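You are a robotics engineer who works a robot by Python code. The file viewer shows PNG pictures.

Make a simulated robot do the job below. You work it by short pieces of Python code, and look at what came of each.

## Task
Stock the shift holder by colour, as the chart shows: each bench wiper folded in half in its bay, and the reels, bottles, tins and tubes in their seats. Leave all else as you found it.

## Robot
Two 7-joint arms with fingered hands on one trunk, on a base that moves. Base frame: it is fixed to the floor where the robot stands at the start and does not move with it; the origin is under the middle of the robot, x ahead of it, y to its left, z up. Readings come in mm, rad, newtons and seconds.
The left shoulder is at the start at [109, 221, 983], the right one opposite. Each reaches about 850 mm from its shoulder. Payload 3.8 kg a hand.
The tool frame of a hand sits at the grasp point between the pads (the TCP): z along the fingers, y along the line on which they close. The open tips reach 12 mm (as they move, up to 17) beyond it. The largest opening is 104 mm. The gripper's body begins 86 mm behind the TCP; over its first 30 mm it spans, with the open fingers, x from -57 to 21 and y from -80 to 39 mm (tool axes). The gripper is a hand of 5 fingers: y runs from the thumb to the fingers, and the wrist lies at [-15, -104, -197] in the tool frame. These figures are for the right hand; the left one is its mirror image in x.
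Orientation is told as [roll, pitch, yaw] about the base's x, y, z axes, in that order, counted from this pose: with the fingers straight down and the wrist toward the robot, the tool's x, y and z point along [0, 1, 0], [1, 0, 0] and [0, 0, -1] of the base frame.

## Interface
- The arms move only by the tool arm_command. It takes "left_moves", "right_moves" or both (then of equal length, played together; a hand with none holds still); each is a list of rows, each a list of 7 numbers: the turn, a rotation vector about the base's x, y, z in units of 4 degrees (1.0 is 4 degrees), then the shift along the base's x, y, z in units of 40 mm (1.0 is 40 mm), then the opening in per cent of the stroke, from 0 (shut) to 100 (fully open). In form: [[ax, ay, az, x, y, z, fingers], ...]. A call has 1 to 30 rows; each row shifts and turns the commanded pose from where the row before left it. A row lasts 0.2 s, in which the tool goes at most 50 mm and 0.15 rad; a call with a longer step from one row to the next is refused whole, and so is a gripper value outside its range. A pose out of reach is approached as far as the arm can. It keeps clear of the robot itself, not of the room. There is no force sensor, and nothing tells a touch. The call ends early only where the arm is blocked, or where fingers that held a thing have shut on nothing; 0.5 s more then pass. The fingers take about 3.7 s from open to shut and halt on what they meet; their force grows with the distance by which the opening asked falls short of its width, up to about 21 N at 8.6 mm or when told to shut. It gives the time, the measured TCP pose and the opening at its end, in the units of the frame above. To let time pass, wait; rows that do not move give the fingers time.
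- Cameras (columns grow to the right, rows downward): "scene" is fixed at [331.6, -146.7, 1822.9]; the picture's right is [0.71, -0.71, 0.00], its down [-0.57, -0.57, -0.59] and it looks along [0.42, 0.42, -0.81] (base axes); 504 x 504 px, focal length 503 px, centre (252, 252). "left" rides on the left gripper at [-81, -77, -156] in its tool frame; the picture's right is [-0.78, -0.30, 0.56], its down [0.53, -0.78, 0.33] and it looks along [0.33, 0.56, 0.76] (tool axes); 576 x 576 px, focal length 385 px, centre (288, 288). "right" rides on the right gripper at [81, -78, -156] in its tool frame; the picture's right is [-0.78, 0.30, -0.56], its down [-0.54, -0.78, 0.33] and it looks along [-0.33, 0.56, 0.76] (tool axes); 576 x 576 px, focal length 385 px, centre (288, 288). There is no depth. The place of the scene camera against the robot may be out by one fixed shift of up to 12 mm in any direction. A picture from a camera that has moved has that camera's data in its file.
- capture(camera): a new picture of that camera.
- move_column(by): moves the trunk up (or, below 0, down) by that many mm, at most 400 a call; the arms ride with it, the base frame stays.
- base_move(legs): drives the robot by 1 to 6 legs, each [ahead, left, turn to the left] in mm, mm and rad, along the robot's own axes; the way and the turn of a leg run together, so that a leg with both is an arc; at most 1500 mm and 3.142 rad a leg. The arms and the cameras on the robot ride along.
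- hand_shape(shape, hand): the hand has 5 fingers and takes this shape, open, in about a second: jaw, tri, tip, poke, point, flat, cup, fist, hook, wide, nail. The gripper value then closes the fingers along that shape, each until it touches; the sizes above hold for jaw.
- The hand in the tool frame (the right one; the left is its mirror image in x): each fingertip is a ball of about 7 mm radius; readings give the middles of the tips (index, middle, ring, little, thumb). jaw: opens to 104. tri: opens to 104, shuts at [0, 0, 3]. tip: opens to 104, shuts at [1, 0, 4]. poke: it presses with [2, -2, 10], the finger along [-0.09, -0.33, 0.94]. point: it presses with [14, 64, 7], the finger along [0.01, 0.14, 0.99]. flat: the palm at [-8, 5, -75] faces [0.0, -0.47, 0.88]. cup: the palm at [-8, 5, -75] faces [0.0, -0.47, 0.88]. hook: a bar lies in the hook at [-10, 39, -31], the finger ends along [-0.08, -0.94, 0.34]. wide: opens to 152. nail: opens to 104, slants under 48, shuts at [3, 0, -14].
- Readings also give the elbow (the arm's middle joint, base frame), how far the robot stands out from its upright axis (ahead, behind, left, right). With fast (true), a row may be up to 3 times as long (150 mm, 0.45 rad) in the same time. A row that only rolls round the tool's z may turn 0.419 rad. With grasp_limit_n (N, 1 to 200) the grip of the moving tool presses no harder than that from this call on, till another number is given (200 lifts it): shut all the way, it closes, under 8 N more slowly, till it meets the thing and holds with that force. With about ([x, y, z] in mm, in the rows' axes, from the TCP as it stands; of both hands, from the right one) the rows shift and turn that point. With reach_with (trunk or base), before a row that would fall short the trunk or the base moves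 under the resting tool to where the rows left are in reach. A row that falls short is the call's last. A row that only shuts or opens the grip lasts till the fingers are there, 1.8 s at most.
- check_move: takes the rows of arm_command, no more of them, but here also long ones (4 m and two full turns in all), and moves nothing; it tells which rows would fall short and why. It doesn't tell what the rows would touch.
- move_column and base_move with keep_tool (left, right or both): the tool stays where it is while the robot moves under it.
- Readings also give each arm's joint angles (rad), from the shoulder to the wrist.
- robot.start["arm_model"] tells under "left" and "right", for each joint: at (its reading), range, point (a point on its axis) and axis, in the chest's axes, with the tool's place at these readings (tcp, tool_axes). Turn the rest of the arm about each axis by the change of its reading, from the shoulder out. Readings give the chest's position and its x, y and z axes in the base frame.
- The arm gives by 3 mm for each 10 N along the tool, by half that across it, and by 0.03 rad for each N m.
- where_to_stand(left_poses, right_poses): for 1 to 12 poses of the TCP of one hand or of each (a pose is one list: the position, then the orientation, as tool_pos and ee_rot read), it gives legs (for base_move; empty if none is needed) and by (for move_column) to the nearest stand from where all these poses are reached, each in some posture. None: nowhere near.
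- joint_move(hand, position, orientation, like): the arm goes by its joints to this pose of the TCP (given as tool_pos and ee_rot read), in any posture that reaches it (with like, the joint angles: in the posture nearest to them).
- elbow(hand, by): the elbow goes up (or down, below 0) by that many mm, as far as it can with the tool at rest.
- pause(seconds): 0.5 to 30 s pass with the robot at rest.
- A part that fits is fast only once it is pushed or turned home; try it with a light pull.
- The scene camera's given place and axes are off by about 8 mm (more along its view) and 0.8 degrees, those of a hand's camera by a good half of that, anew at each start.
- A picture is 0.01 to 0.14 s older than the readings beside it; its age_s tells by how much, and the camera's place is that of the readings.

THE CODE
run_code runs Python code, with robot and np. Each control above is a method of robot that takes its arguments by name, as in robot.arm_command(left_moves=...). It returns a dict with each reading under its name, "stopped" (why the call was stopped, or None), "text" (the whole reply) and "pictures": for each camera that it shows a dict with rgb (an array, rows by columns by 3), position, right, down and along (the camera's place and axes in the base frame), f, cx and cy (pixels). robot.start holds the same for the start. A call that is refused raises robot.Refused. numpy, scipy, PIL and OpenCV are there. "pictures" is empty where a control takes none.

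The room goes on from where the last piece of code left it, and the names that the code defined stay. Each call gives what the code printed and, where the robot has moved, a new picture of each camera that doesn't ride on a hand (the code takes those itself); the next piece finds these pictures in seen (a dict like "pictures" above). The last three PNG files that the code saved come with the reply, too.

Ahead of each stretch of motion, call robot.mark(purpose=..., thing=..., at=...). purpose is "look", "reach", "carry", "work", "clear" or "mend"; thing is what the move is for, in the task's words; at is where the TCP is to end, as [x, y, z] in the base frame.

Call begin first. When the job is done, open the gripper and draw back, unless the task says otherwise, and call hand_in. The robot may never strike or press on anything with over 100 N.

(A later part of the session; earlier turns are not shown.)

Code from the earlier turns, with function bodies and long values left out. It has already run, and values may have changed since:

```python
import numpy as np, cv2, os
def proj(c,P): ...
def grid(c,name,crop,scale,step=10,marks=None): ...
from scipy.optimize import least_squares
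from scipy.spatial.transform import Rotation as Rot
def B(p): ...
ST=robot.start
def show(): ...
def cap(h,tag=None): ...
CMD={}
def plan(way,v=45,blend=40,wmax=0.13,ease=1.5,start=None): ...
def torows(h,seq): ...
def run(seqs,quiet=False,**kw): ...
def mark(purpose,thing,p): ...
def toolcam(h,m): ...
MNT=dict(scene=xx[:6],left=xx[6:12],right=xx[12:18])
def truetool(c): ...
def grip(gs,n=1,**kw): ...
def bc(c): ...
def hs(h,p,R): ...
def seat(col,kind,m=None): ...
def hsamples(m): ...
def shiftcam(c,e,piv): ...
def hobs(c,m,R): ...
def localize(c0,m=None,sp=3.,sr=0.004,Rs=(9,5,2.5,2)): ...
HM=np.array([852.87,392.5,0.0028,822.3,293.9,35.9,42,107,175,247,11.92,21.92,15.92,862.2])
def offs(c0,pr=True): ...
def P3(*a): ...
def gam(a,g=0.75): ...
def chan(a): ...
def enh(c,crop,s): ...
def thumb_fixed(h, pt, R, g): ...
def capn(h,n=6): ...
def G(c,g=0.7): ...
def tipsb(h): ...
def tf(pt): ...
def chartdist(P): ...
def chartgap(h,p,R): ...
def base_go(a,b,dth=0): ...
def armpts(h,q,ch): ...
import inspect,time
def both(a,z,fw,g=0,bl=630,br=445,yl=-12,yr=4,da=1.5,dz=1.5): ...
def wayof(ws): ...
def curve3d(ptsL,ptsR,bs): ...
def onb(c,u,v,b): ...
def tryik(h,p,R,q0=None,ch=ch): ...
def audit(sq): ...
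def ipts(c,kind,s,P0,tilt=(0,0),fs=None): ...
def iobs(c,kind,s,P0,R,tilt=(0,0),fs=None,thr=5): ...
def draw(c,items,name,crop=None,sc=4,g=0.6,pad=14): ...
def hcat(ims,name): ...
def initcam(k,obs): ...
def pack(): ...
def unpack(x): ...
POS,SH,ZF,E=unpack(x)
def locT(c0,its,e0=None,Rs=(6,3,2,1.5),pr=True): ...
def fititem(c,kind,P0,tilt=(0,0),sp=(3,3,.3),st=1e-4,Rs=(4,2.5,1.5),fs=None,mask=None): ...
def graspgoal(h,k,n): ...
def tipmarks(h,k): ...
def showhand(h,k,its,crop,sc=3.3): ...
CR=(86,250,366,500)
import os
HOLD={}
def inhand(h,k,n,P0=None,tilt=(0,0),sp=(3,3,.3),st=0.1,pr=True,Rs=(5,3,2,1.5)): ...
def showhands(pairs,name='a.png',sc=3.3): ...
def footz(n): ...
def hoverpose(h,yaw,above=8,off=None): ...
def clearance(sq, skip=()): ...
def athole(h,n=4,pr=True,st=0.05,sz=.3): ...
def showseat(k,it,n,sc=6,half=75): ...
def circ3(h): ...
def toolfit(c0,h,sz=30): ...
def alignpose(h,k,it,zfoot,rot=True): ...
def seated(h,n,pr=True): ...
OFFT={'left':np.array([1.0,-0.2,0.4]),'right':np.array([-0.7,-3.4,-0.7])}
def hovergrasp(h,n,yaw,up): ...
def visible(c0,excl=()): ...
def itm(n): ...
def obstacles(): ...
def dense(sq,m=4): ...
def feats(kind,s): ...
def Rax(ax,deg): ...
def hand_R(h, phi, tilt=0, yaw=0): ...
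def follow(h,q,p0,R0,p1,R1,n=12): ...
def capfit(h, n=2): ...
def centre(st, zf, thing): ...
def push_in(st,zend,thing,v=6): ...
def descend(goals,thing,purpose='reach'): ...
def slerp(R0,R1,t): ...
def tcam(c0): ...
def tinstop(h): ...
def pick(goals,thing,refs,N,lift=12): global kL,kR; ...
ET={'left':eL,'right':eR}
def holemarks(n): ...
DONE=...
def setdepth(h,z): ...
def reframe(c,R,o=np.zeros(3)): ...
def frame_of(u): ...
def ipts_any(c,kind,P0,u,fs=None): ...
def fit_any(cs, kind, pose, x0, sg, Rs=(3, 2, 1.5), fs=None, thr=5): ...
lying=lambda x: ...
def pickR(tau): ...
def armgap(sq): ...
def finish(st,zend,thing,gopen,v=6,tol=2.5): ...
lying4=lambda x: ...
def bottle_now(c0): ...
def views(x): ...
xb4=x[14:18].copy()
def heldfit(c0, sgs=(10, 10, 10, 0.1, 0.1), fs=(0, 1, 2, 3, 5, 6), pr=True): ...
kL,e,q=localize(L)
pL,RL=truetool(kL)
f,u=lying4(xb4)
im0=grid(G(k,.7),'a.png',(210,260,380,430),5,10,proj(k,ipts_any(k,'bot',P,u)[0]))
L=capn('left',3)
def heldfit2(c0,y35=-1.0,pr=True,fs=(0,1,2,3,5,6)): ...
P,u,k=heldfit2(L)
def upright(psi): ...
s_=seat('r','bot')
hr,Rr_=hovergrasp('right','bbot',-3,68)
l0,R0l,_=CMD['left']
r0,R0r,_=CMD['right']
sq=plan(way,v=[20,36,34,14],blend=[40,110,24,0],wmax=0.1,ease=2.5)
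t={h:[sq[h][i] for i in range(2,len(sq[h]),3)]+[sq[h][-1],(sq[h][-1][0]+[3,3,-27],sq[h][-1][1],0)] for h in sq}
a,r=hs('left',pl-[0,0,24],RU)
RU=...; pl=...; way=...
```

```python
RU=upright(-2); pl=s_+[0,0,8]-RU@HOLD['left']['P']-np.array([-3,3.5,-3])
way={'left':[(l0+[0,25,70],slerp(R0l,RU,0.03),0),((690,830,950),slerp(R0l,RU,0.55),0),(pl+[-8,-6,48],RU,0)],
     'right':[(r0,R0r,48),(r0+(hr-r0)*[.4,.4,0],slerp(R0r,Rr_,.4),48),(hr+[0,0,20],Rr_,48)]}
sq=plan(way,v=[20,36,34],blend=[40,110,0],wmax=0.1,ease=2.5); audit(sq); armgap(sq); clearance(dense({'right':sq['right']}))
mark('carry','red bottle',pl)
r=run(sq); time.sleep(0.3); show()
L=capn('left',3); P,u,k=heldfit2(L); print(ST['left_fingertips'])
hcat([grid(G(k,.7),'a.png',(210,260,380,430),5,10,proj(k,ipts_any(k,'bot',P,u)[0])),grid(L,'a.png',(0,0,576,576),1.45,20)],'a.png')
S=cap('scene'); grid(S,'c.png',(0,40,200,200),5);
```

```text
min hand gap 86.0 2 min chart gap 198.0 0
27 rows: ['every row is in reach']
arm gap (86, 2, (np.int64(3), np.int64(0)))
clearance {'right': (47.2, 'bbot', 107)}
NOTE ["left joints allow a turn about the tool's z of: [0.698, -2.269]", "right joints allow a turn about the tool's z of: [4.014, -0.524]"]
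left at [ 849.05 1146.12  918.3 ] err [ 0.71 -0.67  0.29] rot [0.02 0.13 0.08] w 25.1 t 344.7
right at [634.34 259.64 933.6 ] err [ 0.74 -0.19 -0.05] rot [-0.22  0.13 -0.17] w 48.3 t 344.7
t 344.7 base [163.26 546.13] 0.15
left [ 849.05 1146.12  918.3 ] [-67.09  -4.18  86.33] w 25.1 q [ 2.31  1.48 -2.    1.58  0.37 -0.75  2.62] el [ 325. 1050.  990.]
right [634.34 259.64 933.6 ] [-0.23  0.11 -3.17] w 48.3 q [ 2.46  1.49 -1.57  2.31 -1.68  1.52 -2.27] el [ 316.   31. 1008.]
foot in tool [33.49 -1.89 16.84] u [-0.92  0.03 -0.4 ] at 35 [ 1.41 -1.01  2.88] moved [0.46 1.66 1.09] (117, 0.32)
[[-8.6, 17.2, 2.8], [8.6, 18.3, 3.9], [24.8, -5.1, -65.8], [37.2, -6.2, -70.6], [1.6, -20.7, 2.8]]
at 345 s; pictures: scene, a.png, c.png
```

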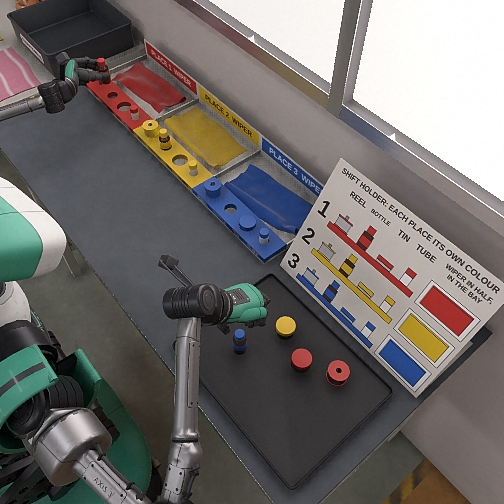

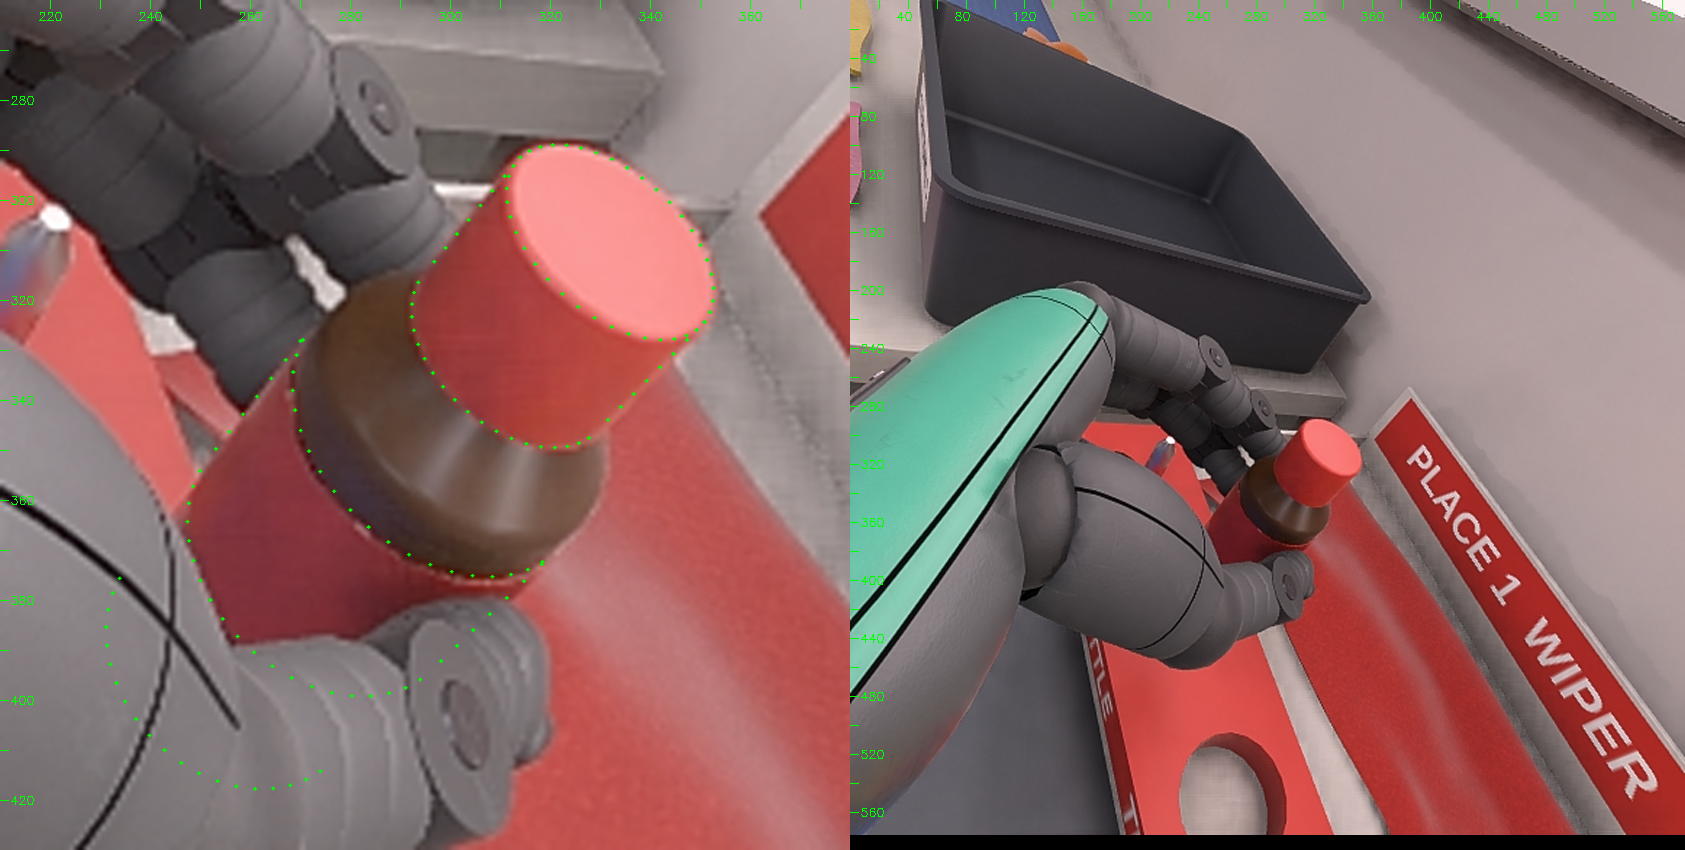

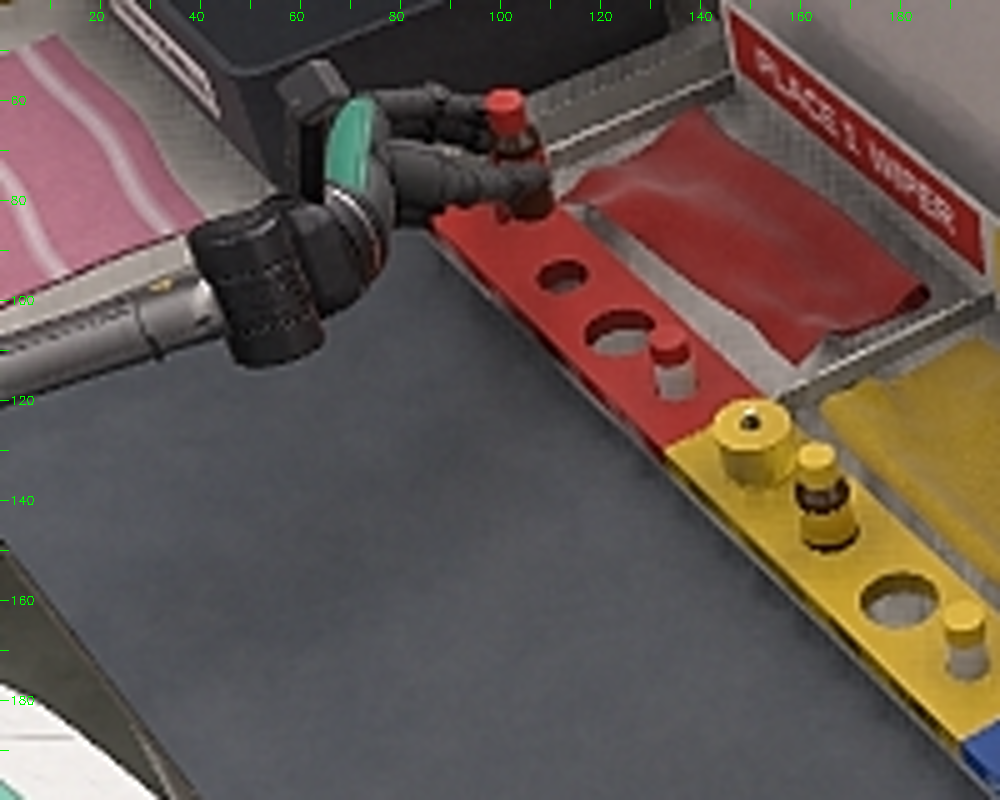

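```python
def ytips():
    T=np.array(ST['left_fingertips']); return ((T[0,1]+T[1,1])/2+T[4,1])/2+0.1
def lockon(c0):
    k,e,q=localize(c0); p,R=truetool(k); print('loc',q,'true-told',p-B(c0['tp']),np.degrees(e[3:]))
    i,ee,nn=hobs(k,HM,2); im=grid(G(k,.8),'t.png',(120,280,420,576),3,20,ee[i]); os.remove('t.png')
    P,u,kt=heldfit2(c0,ytips()); HOLD['left'].update(P=P,u=u); f=p+R@P; w=R@u
    print('foot-seat',f-seat('r','bot'),'tilt',np.degrees(w[:2])); return k,('bot',SH['bot'],f,w[:2]/w[2]),im
kL,iL,im=lockon(L)
pin=seat('r','reel')+[0,0,39.9]; print('pin top px',proj(kL,pin))
hcat([im,grid(G(kL,.8),'a.png',(190,280,260,350),10,10,proj(kL,np.r_[[pin],holemarks('rreel')]))],'a.png')
```

```text
loc (68, 0.34) true-told [ 9.72  1.39 21.22] [-0.1  12.67 -0.01]
foot in tool [33.25 -2.32 16.31] u [-0.92  0.03 -0.4 ] at 35 [ 1.18 -1.38  2.34] moved [0.22 1.23 0.56] (118, 0.26)
foot-seat [-2.31 -7.54 80.61] tilt [11.78 -2.58]
pin top px [209.99 320.67]
at 345 s; pictures: a.png
```

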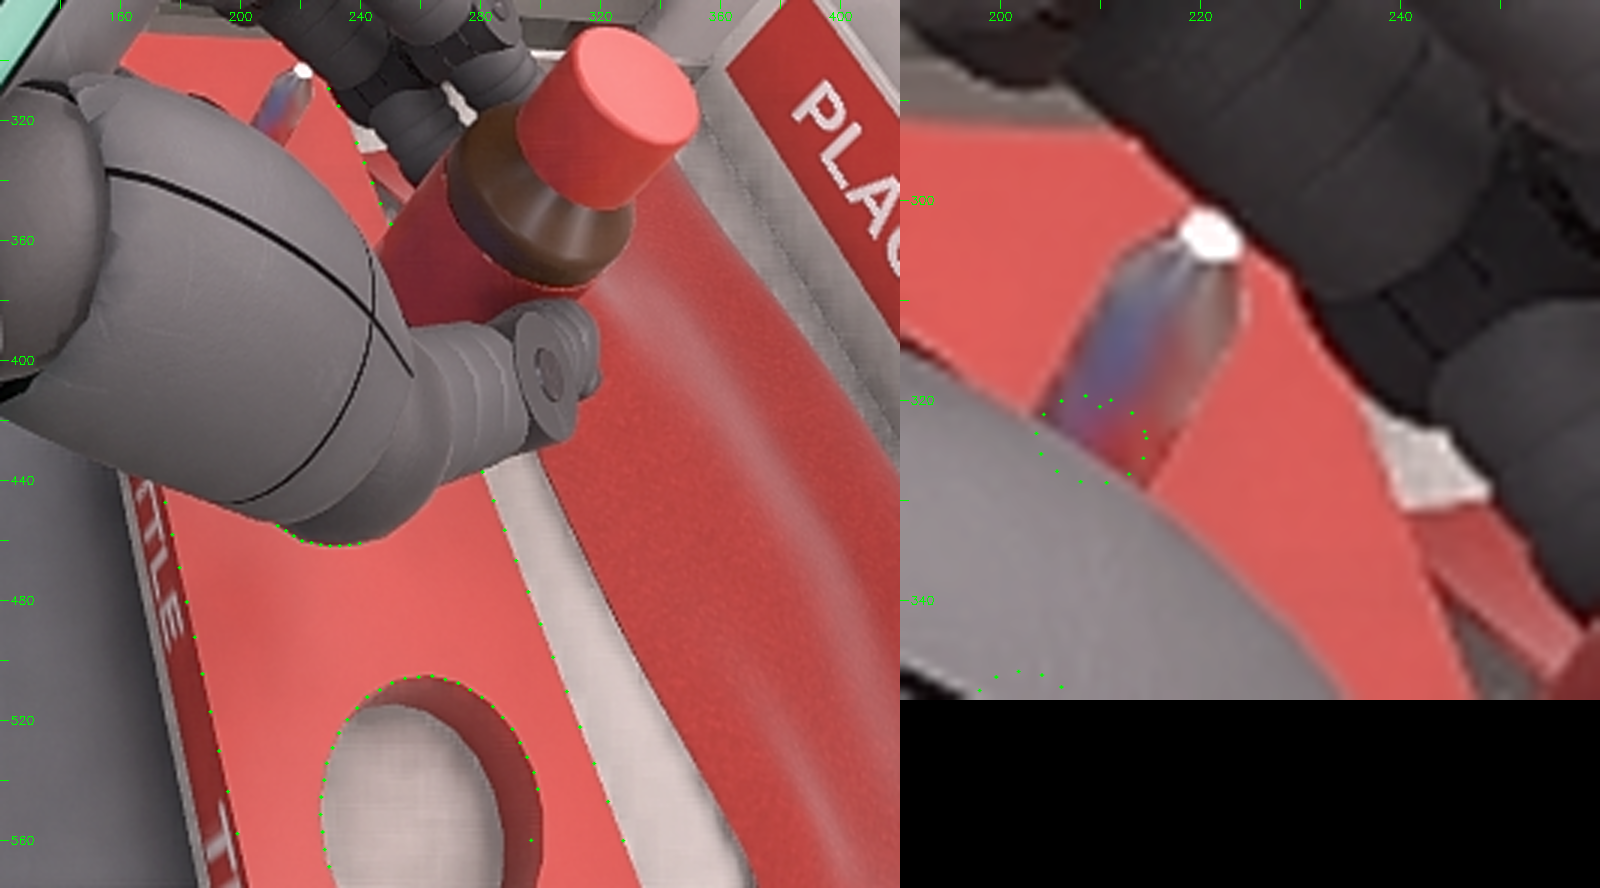

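```python
HANDPOLY=np.array([(0,200),(180,190),(320,280),(360,285),(362,335),(335,380),(326,425),(275,450),(245,470),(205,462),(110,425),(20,576),(0,576)],np.int32)
def inhandmask(uv): return np.array([cv2.pointPolygonTest(HANDPOLY,(float(a),float(b)),False)>=0 for a,b in uv])
def brightspot(rgb,uv,R=9):
    x0,y0=int(uv[0])-R,int(uv[1])-R; w=rgb[y0:y0+2*R+1,x0:x0+2*R+1].astype(float).min(2); w=np.clip(w-0.8*w.max(),0,None)
    Y,X=np.mgrid[:2*R+1,:2*R+1]; return np.array([(X*w).sum()/w.sum()+x0+.5,(Y*w).sum()/w.sum()+y0+.5])
def locmask(c0,e0,pins=(),sr=0.004):
    c=bc(c0); piv=B(c0['tp']); e=np.array(e0,float); P=hsamples(HM)[0]
    for R in (7,4,2.5,2):
        k=shiftcam(c,e,piv); i,uv,n=hobs(k,HM,R); i=i[~inhandmask(proj(k,P[i]))]
        sp=[(p,brightspot(c0['rgb'],proj(k,p),6 if R<7 else 9)) for p in pins]
        def f(e):
            k=shiftcam(c,e,piv); r=((proj(k,P[i])-uv[i])*n[i]).sum(1)/0.5; r=np.sign(r)*np.sqrt(2*np.log1p(r*r/2))
            return np.r_[r,np.concatenate([(proj(k,p)-s)/.35 for p,s in sp]+[[]]),(e[:3]-e0[:3])/3,(e[3:]-e0[3:])/sr]
        s=least_squares(f,e,x_scale=[1,1,1,.003,.003,.003]); e=s.x
    k=shiftcam(c,e,piv); sd=np.sqrt(np.diag(np.linalg.inv(s.jac.T@s.jac)))
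    print('loc',len(i),round(float(np.median(abs(s.fun[:len(i)]))*.5),2),'pin res',[(proj(k,p)-s_).round(2) for p,s_ in sp],'e',e[:3],np.degrees(e[3:]),'sd',sd[:3])
    return k,e,uv[i]
def lockon(c0,e0,pins):
    k,e,ee=locmask(c0,e0,pins); p,R=truetool(k); print('true-told',p-B(c0['tp']))
    im=grid(G(k,.8),'t.png',(120,280,420,576),3,20,np.vstack([ee,proj(k,pin)])); os.remove('t.png')
    P,u,kt=heldfit2(c0,ytips()); HOLD['left'].update(P=P,u=u); f=p+R@P; w=R@u
    print('foot-seat',f-seat('r','bot'),'tilt',np.degrees(w[:2])); return k,('bot',SH['bot'],f,w[:2]/w[2]),im,e
kL,iL,im,eU=lockon(L,np.array([-3,1,-1.5,0,0,0.]),[pin])
S=capn('scene',8); cS=bc(S)
hcat([im,showseat(cS,iL,'rbot',16,28)],'a.png')
```

```text
loc 49 0.07 pin res [array([-0.26, -0.2 ])] e [-4.12  1.4  -1.74] [-0.05  0.04  0.33] sd [0.25 0.3  0.38]
true-told [-4.83  4.82 -2.81]
foot in tool [33.24 -2.32 16.32] u [-0.92  0.03 -0.4 ] at 35 [ 1.17 -1.38  2.34] moved [-0.02  0.01  0.02] (118, 0.27)
foot-seat [-8.69 -4.06 56.14] tilt [-0.76 -2.64]
at 345 s; pictures: a.png
```

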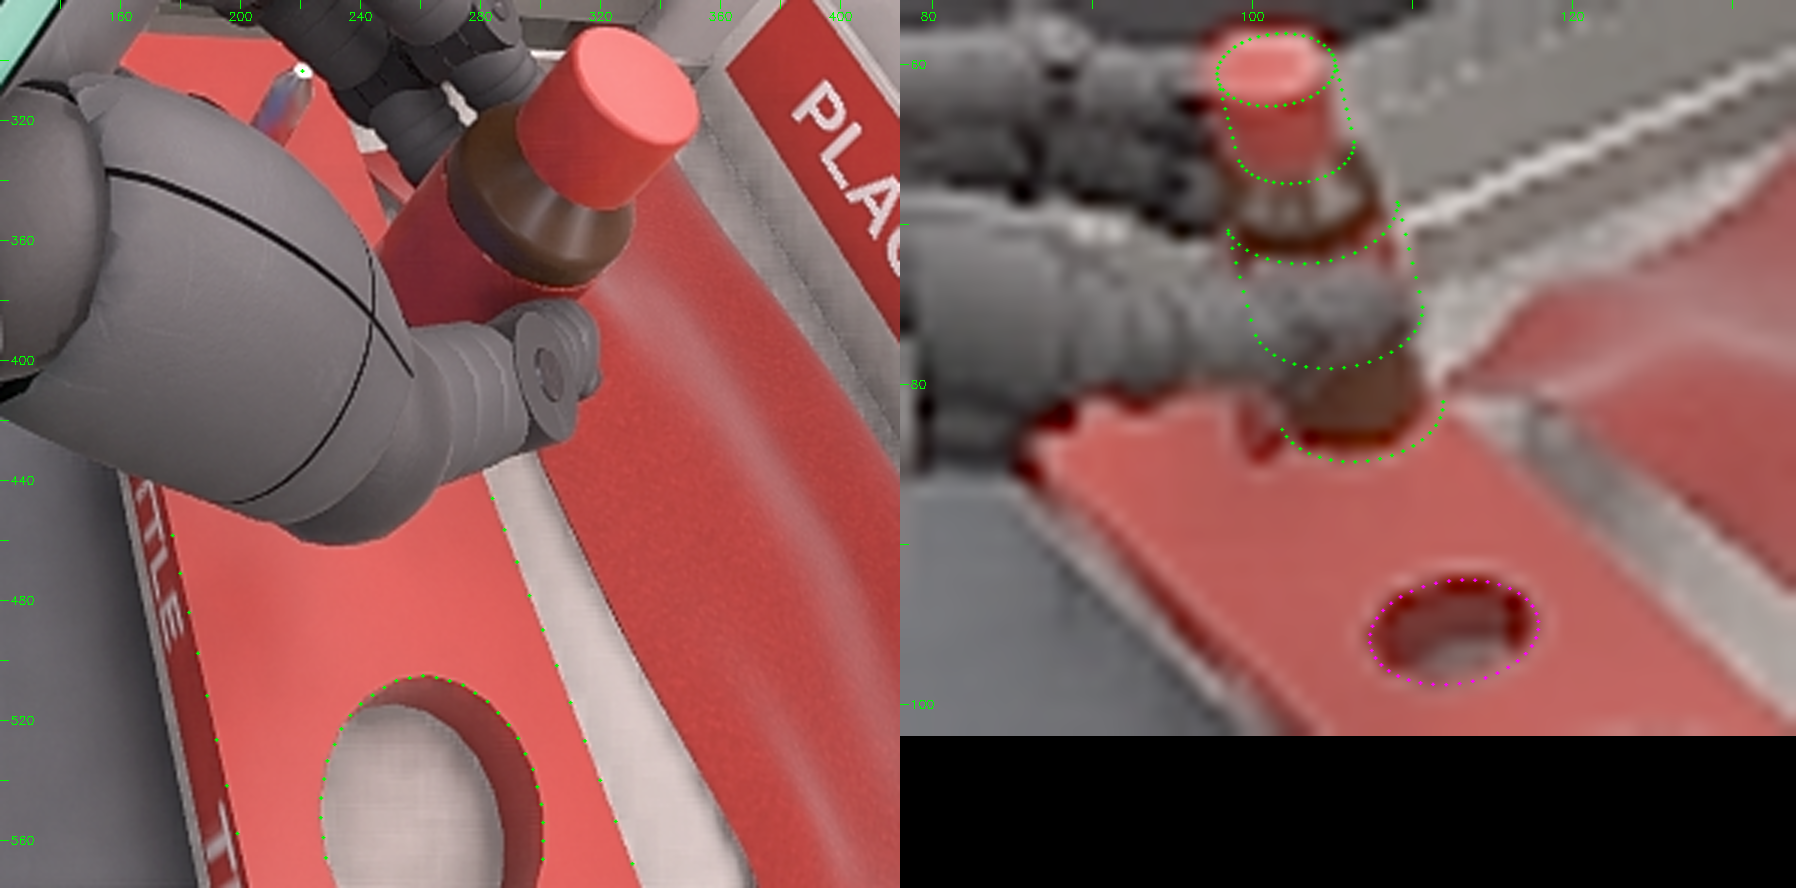

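```python
P1,u1,_=heldfit(L)
KS=1.0; aL=alignpose('left',kL,iL,828.3); KS=0.9975
way={'left':[(aL[0]+[0,0,18],aL[1],0),(aL[0],aL[1],0)],'right':[(hr+[0,0,7],None,48),(hr,None,48)]}
sq=plan(way,v=[14,10],blend=8); audit(sq)
r=run(sq); time.sleep(0.3); show()
L=capn('left',4); print(ST['left_fingertips'])
print('pin px',proj(shiftcam(bc(L),eU,B(L['tp'])),pin))
grid(G(L,.8),'a.png',(60,180,460,576),2.4,20,proj(shiftcam(bc(L),eU,B(L['tp'])),np.vstack([[pin],holemarks('rtin'),holemarks('rbot')])));
```

```text
foot in tool [33.09 -2.65 15.78] u [-0.92  0.03 -0.4 ] at 35 [ 1.   -1.67  1.85] moved [-0.15 -0.33 -0.54] (117, 0.24)
left foot-seat [-8.69 -4.06 56.14]
min hand gap 661.1 0 min chart gap 217.9 5
6 rows: ['every row is in reach']
NOTE ["left joints allow a turn about the tool's z of: [0.524, -1.92]", "right joints allow a turn about the tool's z of: [4.014, -0.524]"]
left at [ 858.55 1151.43  867.3 ] err [ 1.02 -1.13 -0.57] rot [ 0.01  0.   -0.07] w 25.1 t 346.4
right at [634.17 259.32 913.3 ] err [ 0.57 -0.51 -0.35] rot [-0.22  0.13 -0.17] w 48.3 t 346.4
t 346.4 base [163.26 546.13] 0.15
left [ 858.55 1151.43  867.3 ] [-66.63  -1.49  86.15] w 25.1 q [ 2.2   1.43 -2.02  1.5   0.31 -0.68  2.77] el [ 340. 1048.  987.]
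right [634.17 259.32 913.3 ] [-0.23  0.11 -3.17] w 48.3 q [ 2.42  1.52 -1.59  2.35 -1.73  1.48 -2.26] el [ 311.   30. 1002.]
[[-8.6, 17.2, 2.8], [8.6, 18.3, 3.9], [24.8, -5.1, -65.8], [37.2, -6.2, -70.6], [1.6, -20.7, 2.8]]
pin px [243.4  249.51]
at 346 s; pictures: scene, a.png
```

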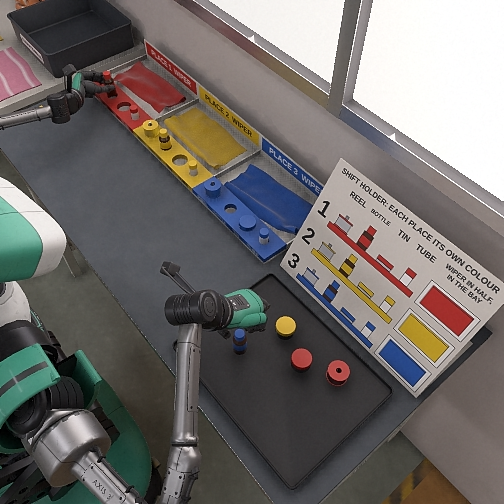

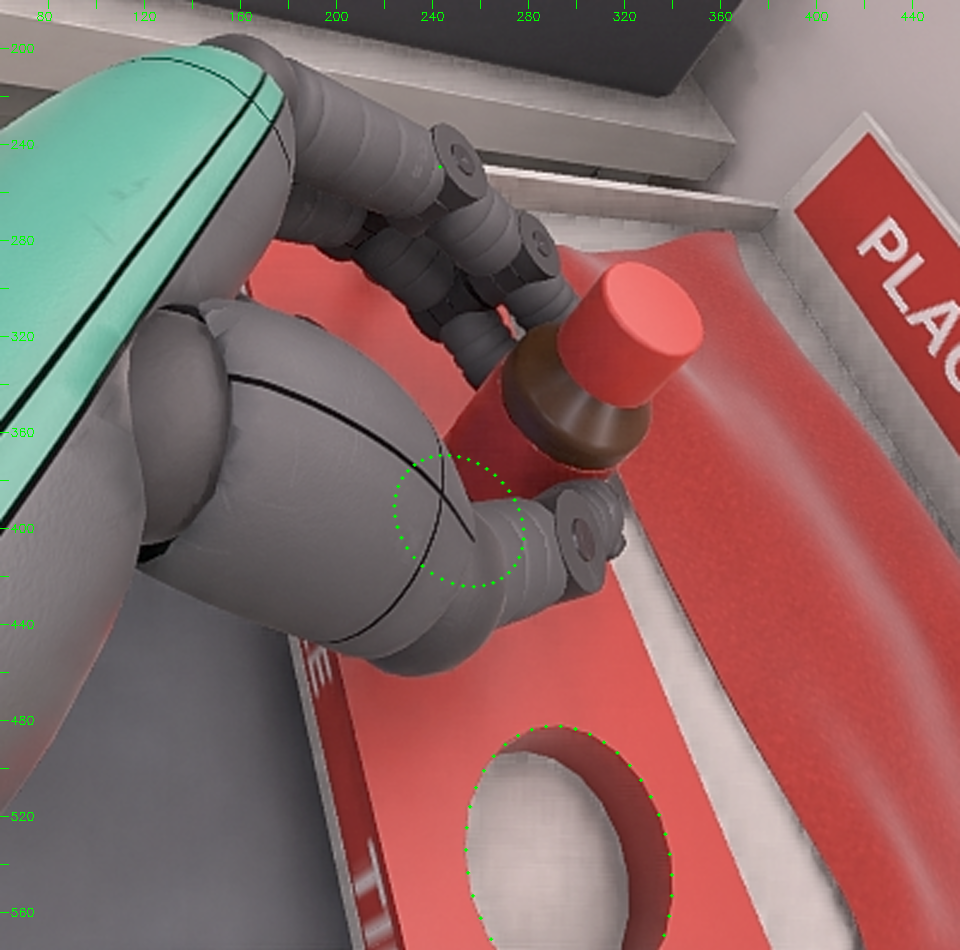

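```python
def lockon(c0,e0,pins=(),sr=0.002):
    k,e,ee=locmask(c0,e0,pins,sr); p,R=truetool(k); print('true-told',p-B(c0['tp']))
    P1,u1,_=heldfit(c0); P,u,kt=heldfit2(c0,ytips()); P=(P+P1)/2; u=(u+u1)/2; HOLD['left'].update(P=P,u=u); f=p+R@P; w=R@u
    print('foot-seat',f-seat('r','bot'),'tilt',np.degrees(w[:2])); return k,('bot',SH['bot'],f,w[:2]/w[2]),e
kL,iL,eU=lockon(L,eU)
S=capn('scene',12); cS=bc(S)
# local scene offset from the seated yellow bottle and red tube, and the red tin hole
for n in ('ybot','rtube','yreel'):
    s=seat(n[0],n[1:]).copy(); s[2]=822.3 if n[1:]=='reel' else 806
    P,t,q=fititem(cS,n[1:],s,(0,0),(5,5,.1),1e-4,(1.5,1.5),{'bot':[0,1,3,5],'tube':[0,1,3],'reel':[0,1,3]}[n[1:]]); print(n,P-s,q)
P,t,q=fititem(cS,'bot',iL[2],iL[3],(5,5,.1),1e-4,(1.5,1.5),[0,1,5]); print('rbot by scene',P-seat('r','bot'),q)
def showscene(it,n):
    u=proj(cS,it[2]+[0,0,20]).round().astype(int); crop=(u[0]-22,u[1]-20,u[0]+30,u[1]+30); sc=18
    im=np.ascontiguousarray(grid(G(cS,0.7),'t.png',crop,sc,10,proj(cS,ipts(cS,*it)[0]))); os.remove('t.png')
    for m in proj(cS,np.vstack([holemarks(n),holemarks('rtin')])): cv2.circle(im,(int(((m[0]-crop[0])*sc-.5)*16),int(((m[1]-crop[1])*sc-.5)*16)),20,(255,0,255),-1,cv2.LINE_AA,4)
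    return im,grid(G(cS,0.7),'a.png',crop,sc,10)
hcat(showscene(iL,'rbot'),'a.png')
```

```text
loc 50 0.13 pin res [] e [-3.96  1.46 -2.  ] [-0.05  0.01  0.36] sd [0.2  0.12 0.35]
true-told [-4.55  5.09 -2.96]
foot in tool [33.03 -2.75 16.28] u [-0.91  0.03 -0.4 ] at 35 [ 1.03 -1.68  2.16] moved [-0.2  -0.43 -0.04] (117, 0.25)
foot in tool [33.24 -2.36 16.59] u [-0.92  0.03 -0.4 ] at 35 [ 1.21 -1.38  2.52] moved [ 0.01 -0.05  0.26] (117, 0.31)
foot-seat [ 0.82 -0.4   5.04] tilt [-0.35  0.1 ]
ybot [-0.22  1.63  0.  ] (94, 0.13)
rtube [0.37 1.66 0.  ] (74, 0.19)
yreel [0.62 2.91 0.  ] (66, 0.13)
rbot by scene [-0.17  2.68  5.04] (74, 0.15)
at 346 s; pictures: a.png
```

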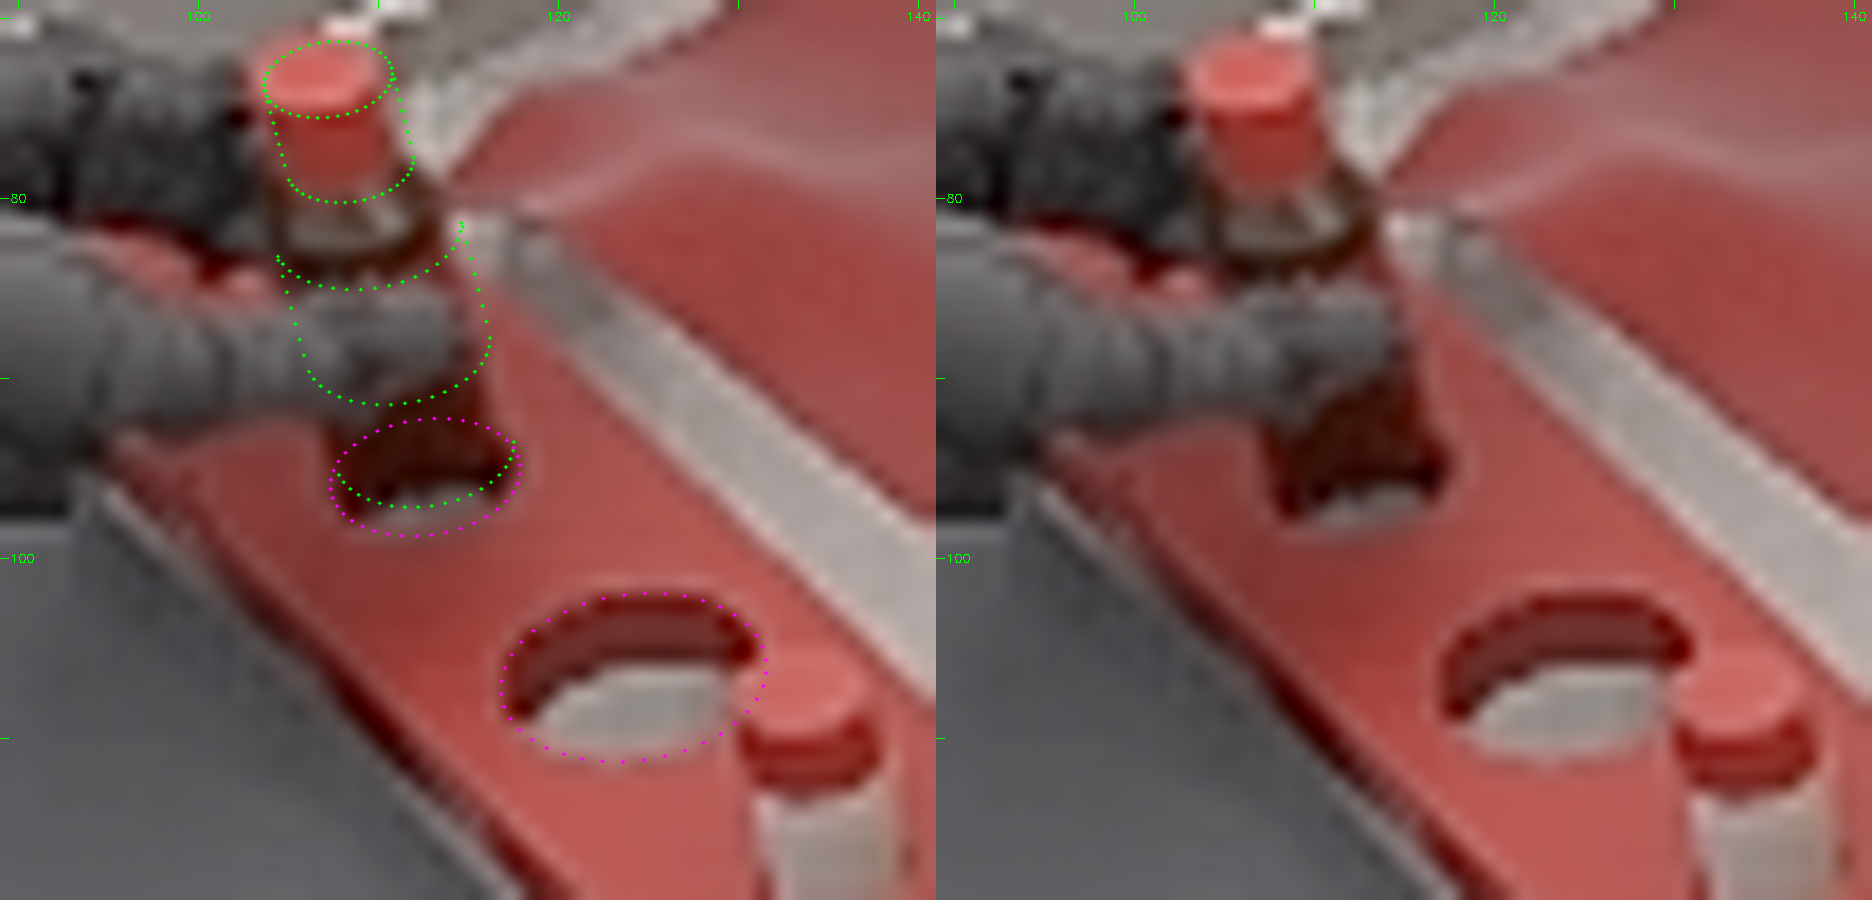

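```python
l0=CMD['left'][0]; g0=l0+[-0.4,0.1,0]; P0=HOLD['left']['P'].copy(); u0=HOLD['left']['u'].copy()
mark('carry','red bottle',g0-[0,0,21])
r=run({'left':[(g0-[0,0,z],CMD['left'][1],0) for z in (2,4.5,7,10)]}); time.sleep(0.2)
L=capn('left',3); kL,iL,eU=lockon(L,eU); print('cap moved',HOLD['left']['P']+65*HOLD['left']['u']-P0-65*u0,ST['left_fingertips'])
S=capn('scene',6); cS=bc(S); hcat(showscene(iL,'rbot'),'a.png')
```

```text
NOTE ["left joints allow a turn about the tool's z of: [0.349, -2.094]"]
left at [ 857.79 1151.96  857.3 ] err [ 0.67 -0.7  -0.57] rot [ 0.12  0.05 -0.12] w 25.1 t 347.6
loc 52 0.14 pin res [] e [-3.98  1.62 -1.97] [-0.06 -0.01  0.39] sd [0.21 0.1  0.33]
true-told [-4.65  4.78 -2.8 ]
foot in tool [32.75 -2.87 16.64] u [-0.91  0.03 -0.42] at 35 [ 1.03 -1.87  1.88] moved [-0.39 -0.32  0.21] (113, 0.26)
foot in tool [33.06 -2.22 17.17] u [-0.91  0.02 -0.42] at 35 [ 1.31 -1.38  2.45] moved [-0.08  0.33  0.73] (111, 0.3)
foot-seat [ 0.51 -0.19 -4.76] tilt [-1.55 -0.02]
cap moved [ 0.3  -0.19 -0.73] [[-8.6, 17.2, 2.8], [8.6, 18.3, 3.9], [24.8, -5.1, -65.8], [37.2, -6.2, -70.6], [1.6, -20.7, 2.8]]
at 348 s; pictures: scene, a.png
```

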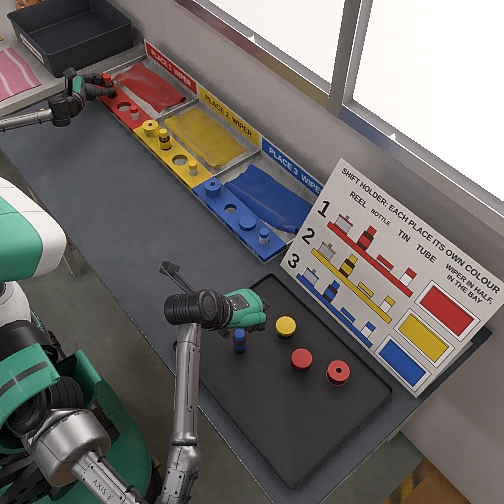

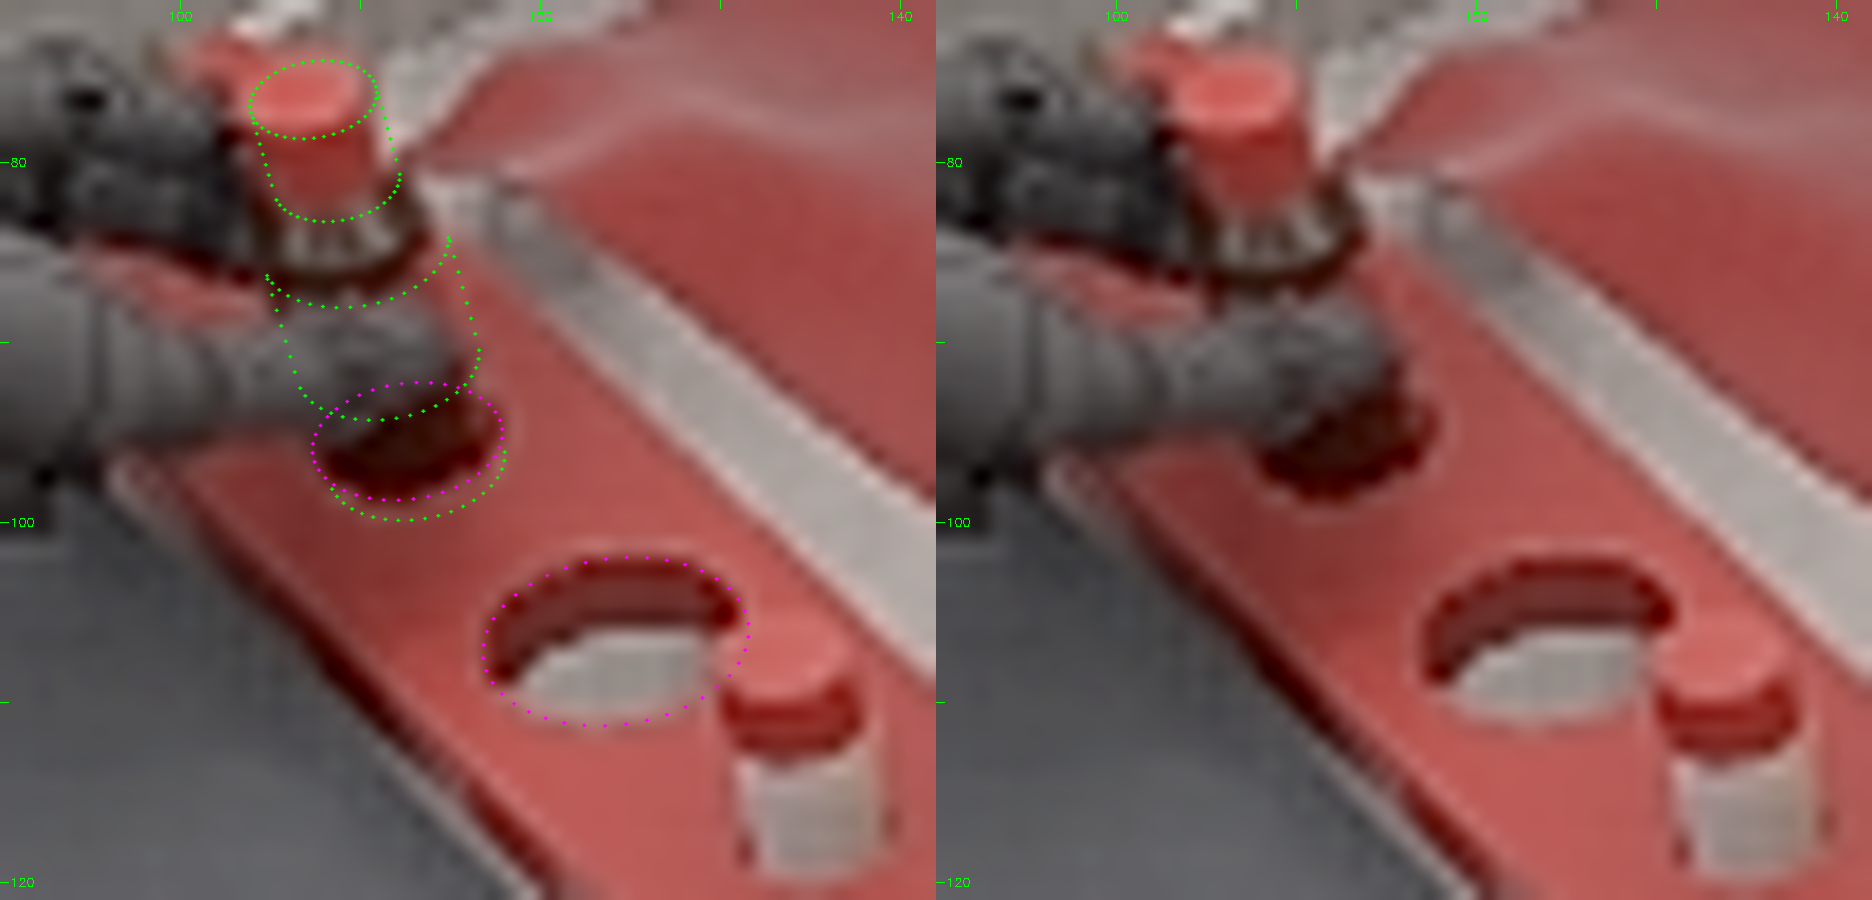

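```python
R_=capn('right',3); print(visible(R_))
kR,pR,RR,ET['right']=locT(R_,['bbot','ytin'],[-1.5,-0.5,-1,0,.004,0]); dR=graspgoal('right',kR,'bbot')
l0=CMD['left'][0]; r0=CMD['right'][0]
way={'left':[(l0+[0.6,0,-7],None,0),(l0+[0.6,0,-11.1],None,0)],'right':[(r0+dR*[1,1,.65],None,46),(r0+dR,None,38)]}
sq=plan(way,v=[18,14],blend=8); audit(sq); clearance({'right':sq['right']},skip=('bbot',))
P0=HOLD['left']['P'].copy(); u0=HOLD['left']['u'].copy()
r=run(sq); time.sleep(0.2)
L=capn('left',3); kL,iL,eU=lockon(L,eU); print('cap moved',HOLD['left']['P']+65*HOLD['left']['u']-P0-65*u0)
R_=capn('right',3); kR,pR,RR,ET['right']=locT(R_,['bbot','ytin'],ET['right']); dR=graspgoal('right',kR,'bbot')
S=capn('scene',6); cS=bc(S); hcat([showscene(iL,'rbot')[1],showhand('right',kR,[itm('bbot')],CR)],'a.png'); os.remove('t.png')
```

```text
['rreel', 'ytin', 'rtin', 'bbot']
right e [-0.67 -0.59 -0.94] [ 0.15  0.   -0.15] n 211 med 0.22 true [634.13 257.05 914.03] true-told [ 0.25 -3.14  0.23]
bbot [633.3  256.81 803.96] (147, 0.25) move [ -1.14  -0.22 -68.36]
min hand gap 666.2 5 min chart gap 186.7 5
6 rows: ['every row is in reach']
clearance {'right': (29.7, 'ytin', 4)}
NOTE ["left joints allow a turn about the tool's z of: [0.349, -2.094]", "right joints allow a turn about the tool's z of: [5.411, -0.524]"]
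left at [ 858.39 1152.02  845.9 ] err [ 0.66 -0.64 -0.87] rot [ 0.01  0.06 -0.07] w 25.1 t 349.2
right at [632.99 260.   845.5 ] err [0.53 0.39 0.21] rot [-0.11  0.12 -0.17] w 38.2 t 349.2
loc 54 0.14 pin res [] e [-4.01  1.82 -1.75] [-0.06 -0.04  0.41] sd [0.21 0.09 0.3 ]
true-told [-4.55  4.9  -2.59]
foot in tool [32.97 -2.57 16.14] u [-0.91  0.03 -0.41] at 35 [ 1.02 -1.66  1.88] moved [ 0.06 -0.03 -0.76] (117, 0.23)
foot in tool [33.18 -2.24 16.55] u [-0.91  0.02 -0.41] at 35 [ 1.22 -1.38  2.31] moved [ 0.28  0.3  -0.36] (116, 0.26)
foot-seat [  0.63   0.12 -15.89] tilt [-0.66 -0.08]
cap moved [-0.25  0.08  0.36]
right e [-1.09 -0.01 -0.8 ] [ 0.13  0.1  -0.15] n 165 med 0.22 true [633.09 257.36 845.99] true-told [ 0.1  -2.64  0.49]
bbot [633.29 256.82 803.96] (124, 0.29) move [-0.11 -0.52 -0.33]
at 349 s; pictures: scene, a.png
```

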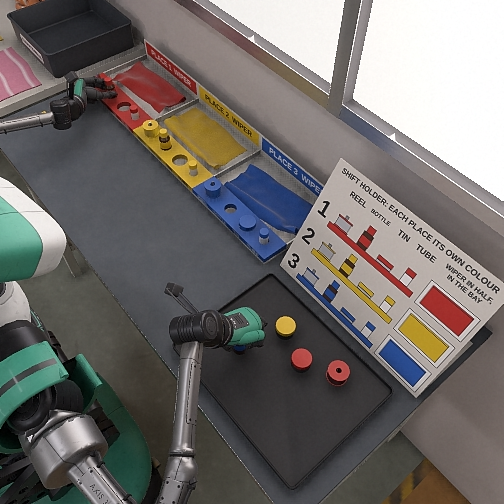

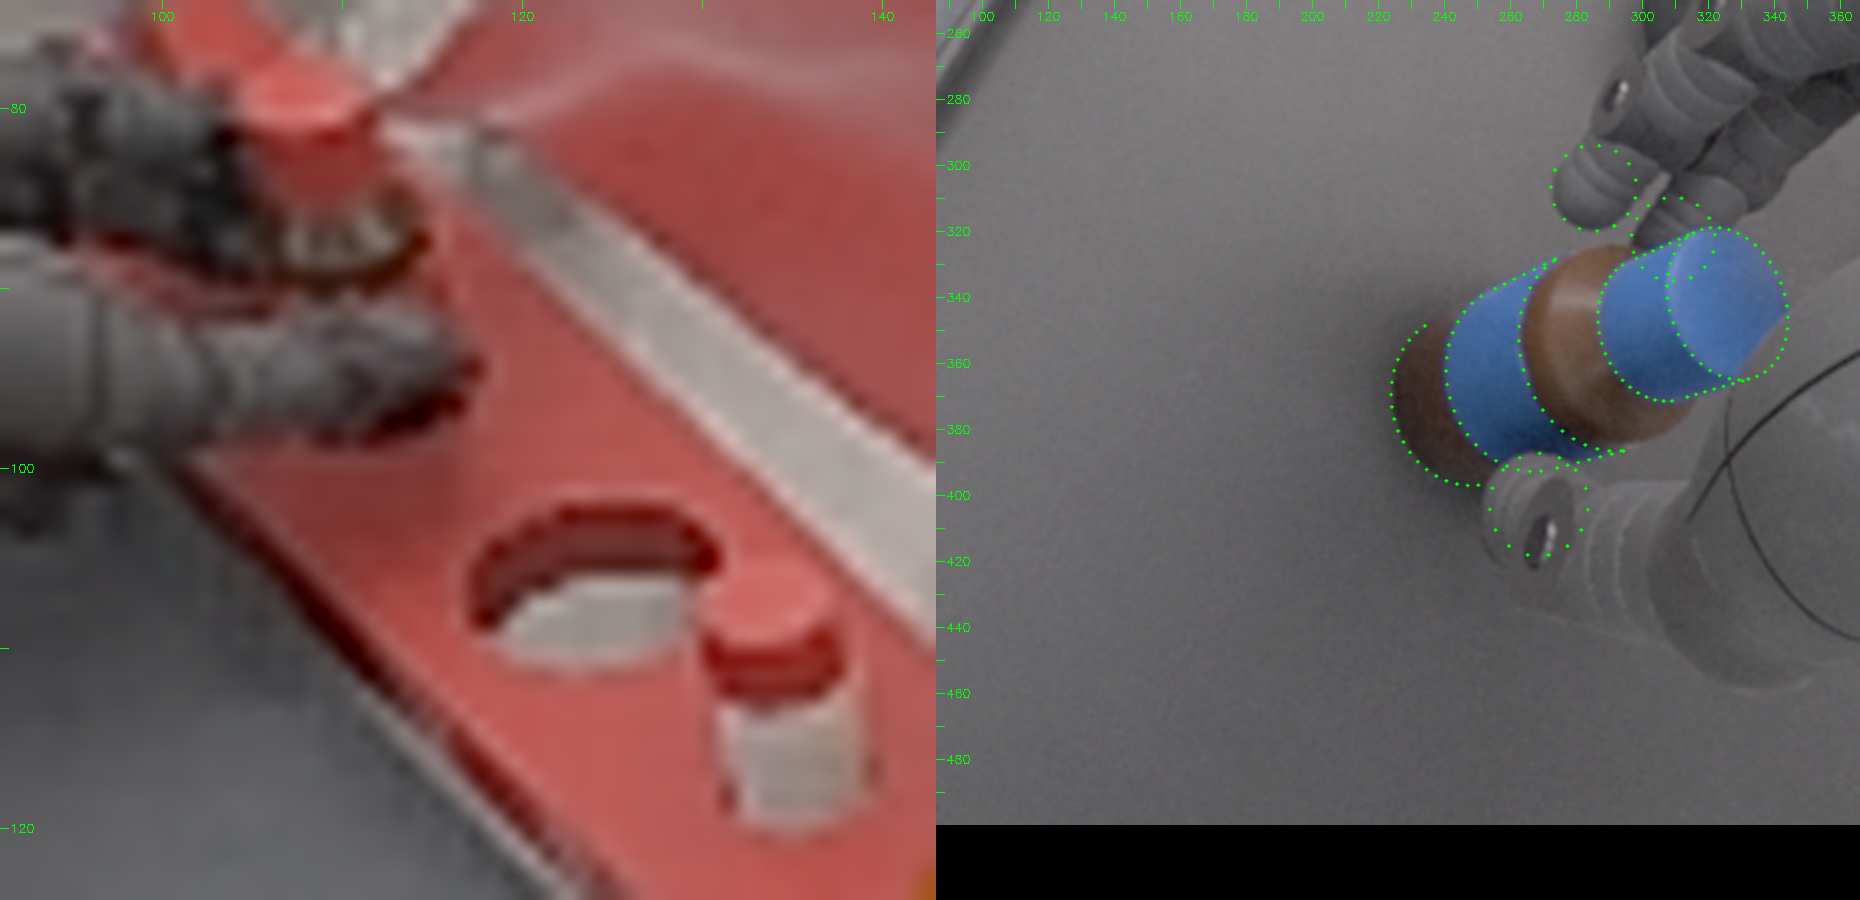

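```python
mark('clear','red bottle',CMD['left'][0])
grip({'left':46,'right':0},1,grasp_limit_n=15); grip({'left':46,'right':0},1); DONE.add('rbot'); HOLD.pop('left')
c0=capn('right',3); k,p,R,ET['right']=locT(c0,['ytin','bbot'],ET['right'],pr=False); k=shiftcam(bc(c0),np.array([-1.09,-0.01,-0.8,.0023,.0017,-.0026]),B(c0['tp'])); inhand('right',k,'bbot',st=.03); print(ST['right_width'],circ3('right'))
l0,Rl0,_=CMD['left']; z=Rl0[:,2]
mark('carry','blue bottle',CMD['right'][0]+[0,0,14])
sq=plan({'left':[(l0-z*45+[0,0,8],None,48)],'right':[(CMD['right'][0]+[0,0,14],None,0)]},v=13,ease=1.5); audit(sq)
r=run(sq)
c0=capn('right',3); k=bc(c0); p,R=truetool(k); u=R@HOLD['right']['u']; P0=HOLD['right']['P'].copy(); iR=inhand('right',k,'bbot',p+R@P0,u[:2]/u[2],st=.03); print('slip',HOLD['right']['P']-P0,ST['right_width'],circ3('right'))
L=capn('left',3)
hcat([grid(L,'a.png',(0,0,576,576),1.45,20),showhand('right',k,[iR],CR)],'a.png'); os.remove('t.png')
```

```text
NOTE ["left joints allow a turn about the tool's z of: [0.349, -2.094]", "right joints allow a turn about the tool's z of: [5.411, -0.524]"]
left at [ 858.41 1151.82  846.2 ] err [ 0.68 -0.84 -0.57] rot [ 0.01  0.06 -0.07] w 47.3 t 350.9
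right at [632.99 260.   845.5 ] err [0.53 0.39 0.21] rot [-0.11  0.12 -0.17] w 25.8 t 350.9
NOTE ["left joints allow a turn about the tool's z of: [0.349, -2.094]", "right joints allow a turn about the tool's z of: [5.411, -0.524]"]
left at [ 858.4  1151.92  846.2 ] err [ 0.67 -0.74 -0.57] rot [ 0.01  0.06 -0.07] w 47.3 t 351.6
right at [632.99 260.   845.6 ] err [0.53 0.39 0.31] rot [-0.11  0.12 -0.17] w 25.5 t 351.6
bbot foot [634.36 256.23 803.99] tilt deg [0.88 0.5 ] (124, 0.27) in tool [-1.01  1.22 41.97] [ 0.01  0.02 -1.  ] at tips [-0.65  1.86  3.98]
25.5 (array([1.19, 0.48]), 20.17)
min hand gap 662.1 5 min chart gap 187.1 0
6 rows: ['every row is in reach']
NOTE ["left joints allow a turn about the tool's z of: [0.524, -2.618]", "right joints allow a turn about the tool's z of: [5.411, -0.524]"]
left at [ 816.74 1154.22  872.9 ] err [ 0.26 -0.7   0.29] rot [ 0.01  0.06 -0.07] w 48.6 t 353.3
right at [633.61 259.87 859.5 ] err [1.15 0.25 0.21] rot [-0.11  0.12 -0.17] w 24.1 t 353.3
bbot foot [635.76 255.69 818.63] tilt deg [1.07 1.  ] (125, 0.27) in tool [-1.31  1.21 41.96] [ 0.02  0.02 -1.  ] at tips [-0.69  2.03  3.97]
slip [-0.29 -0.01 -0.01] 24.1 (array([1.19, 0.48]), 20.17)
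at 353 s; pictures: scene, a.png
```

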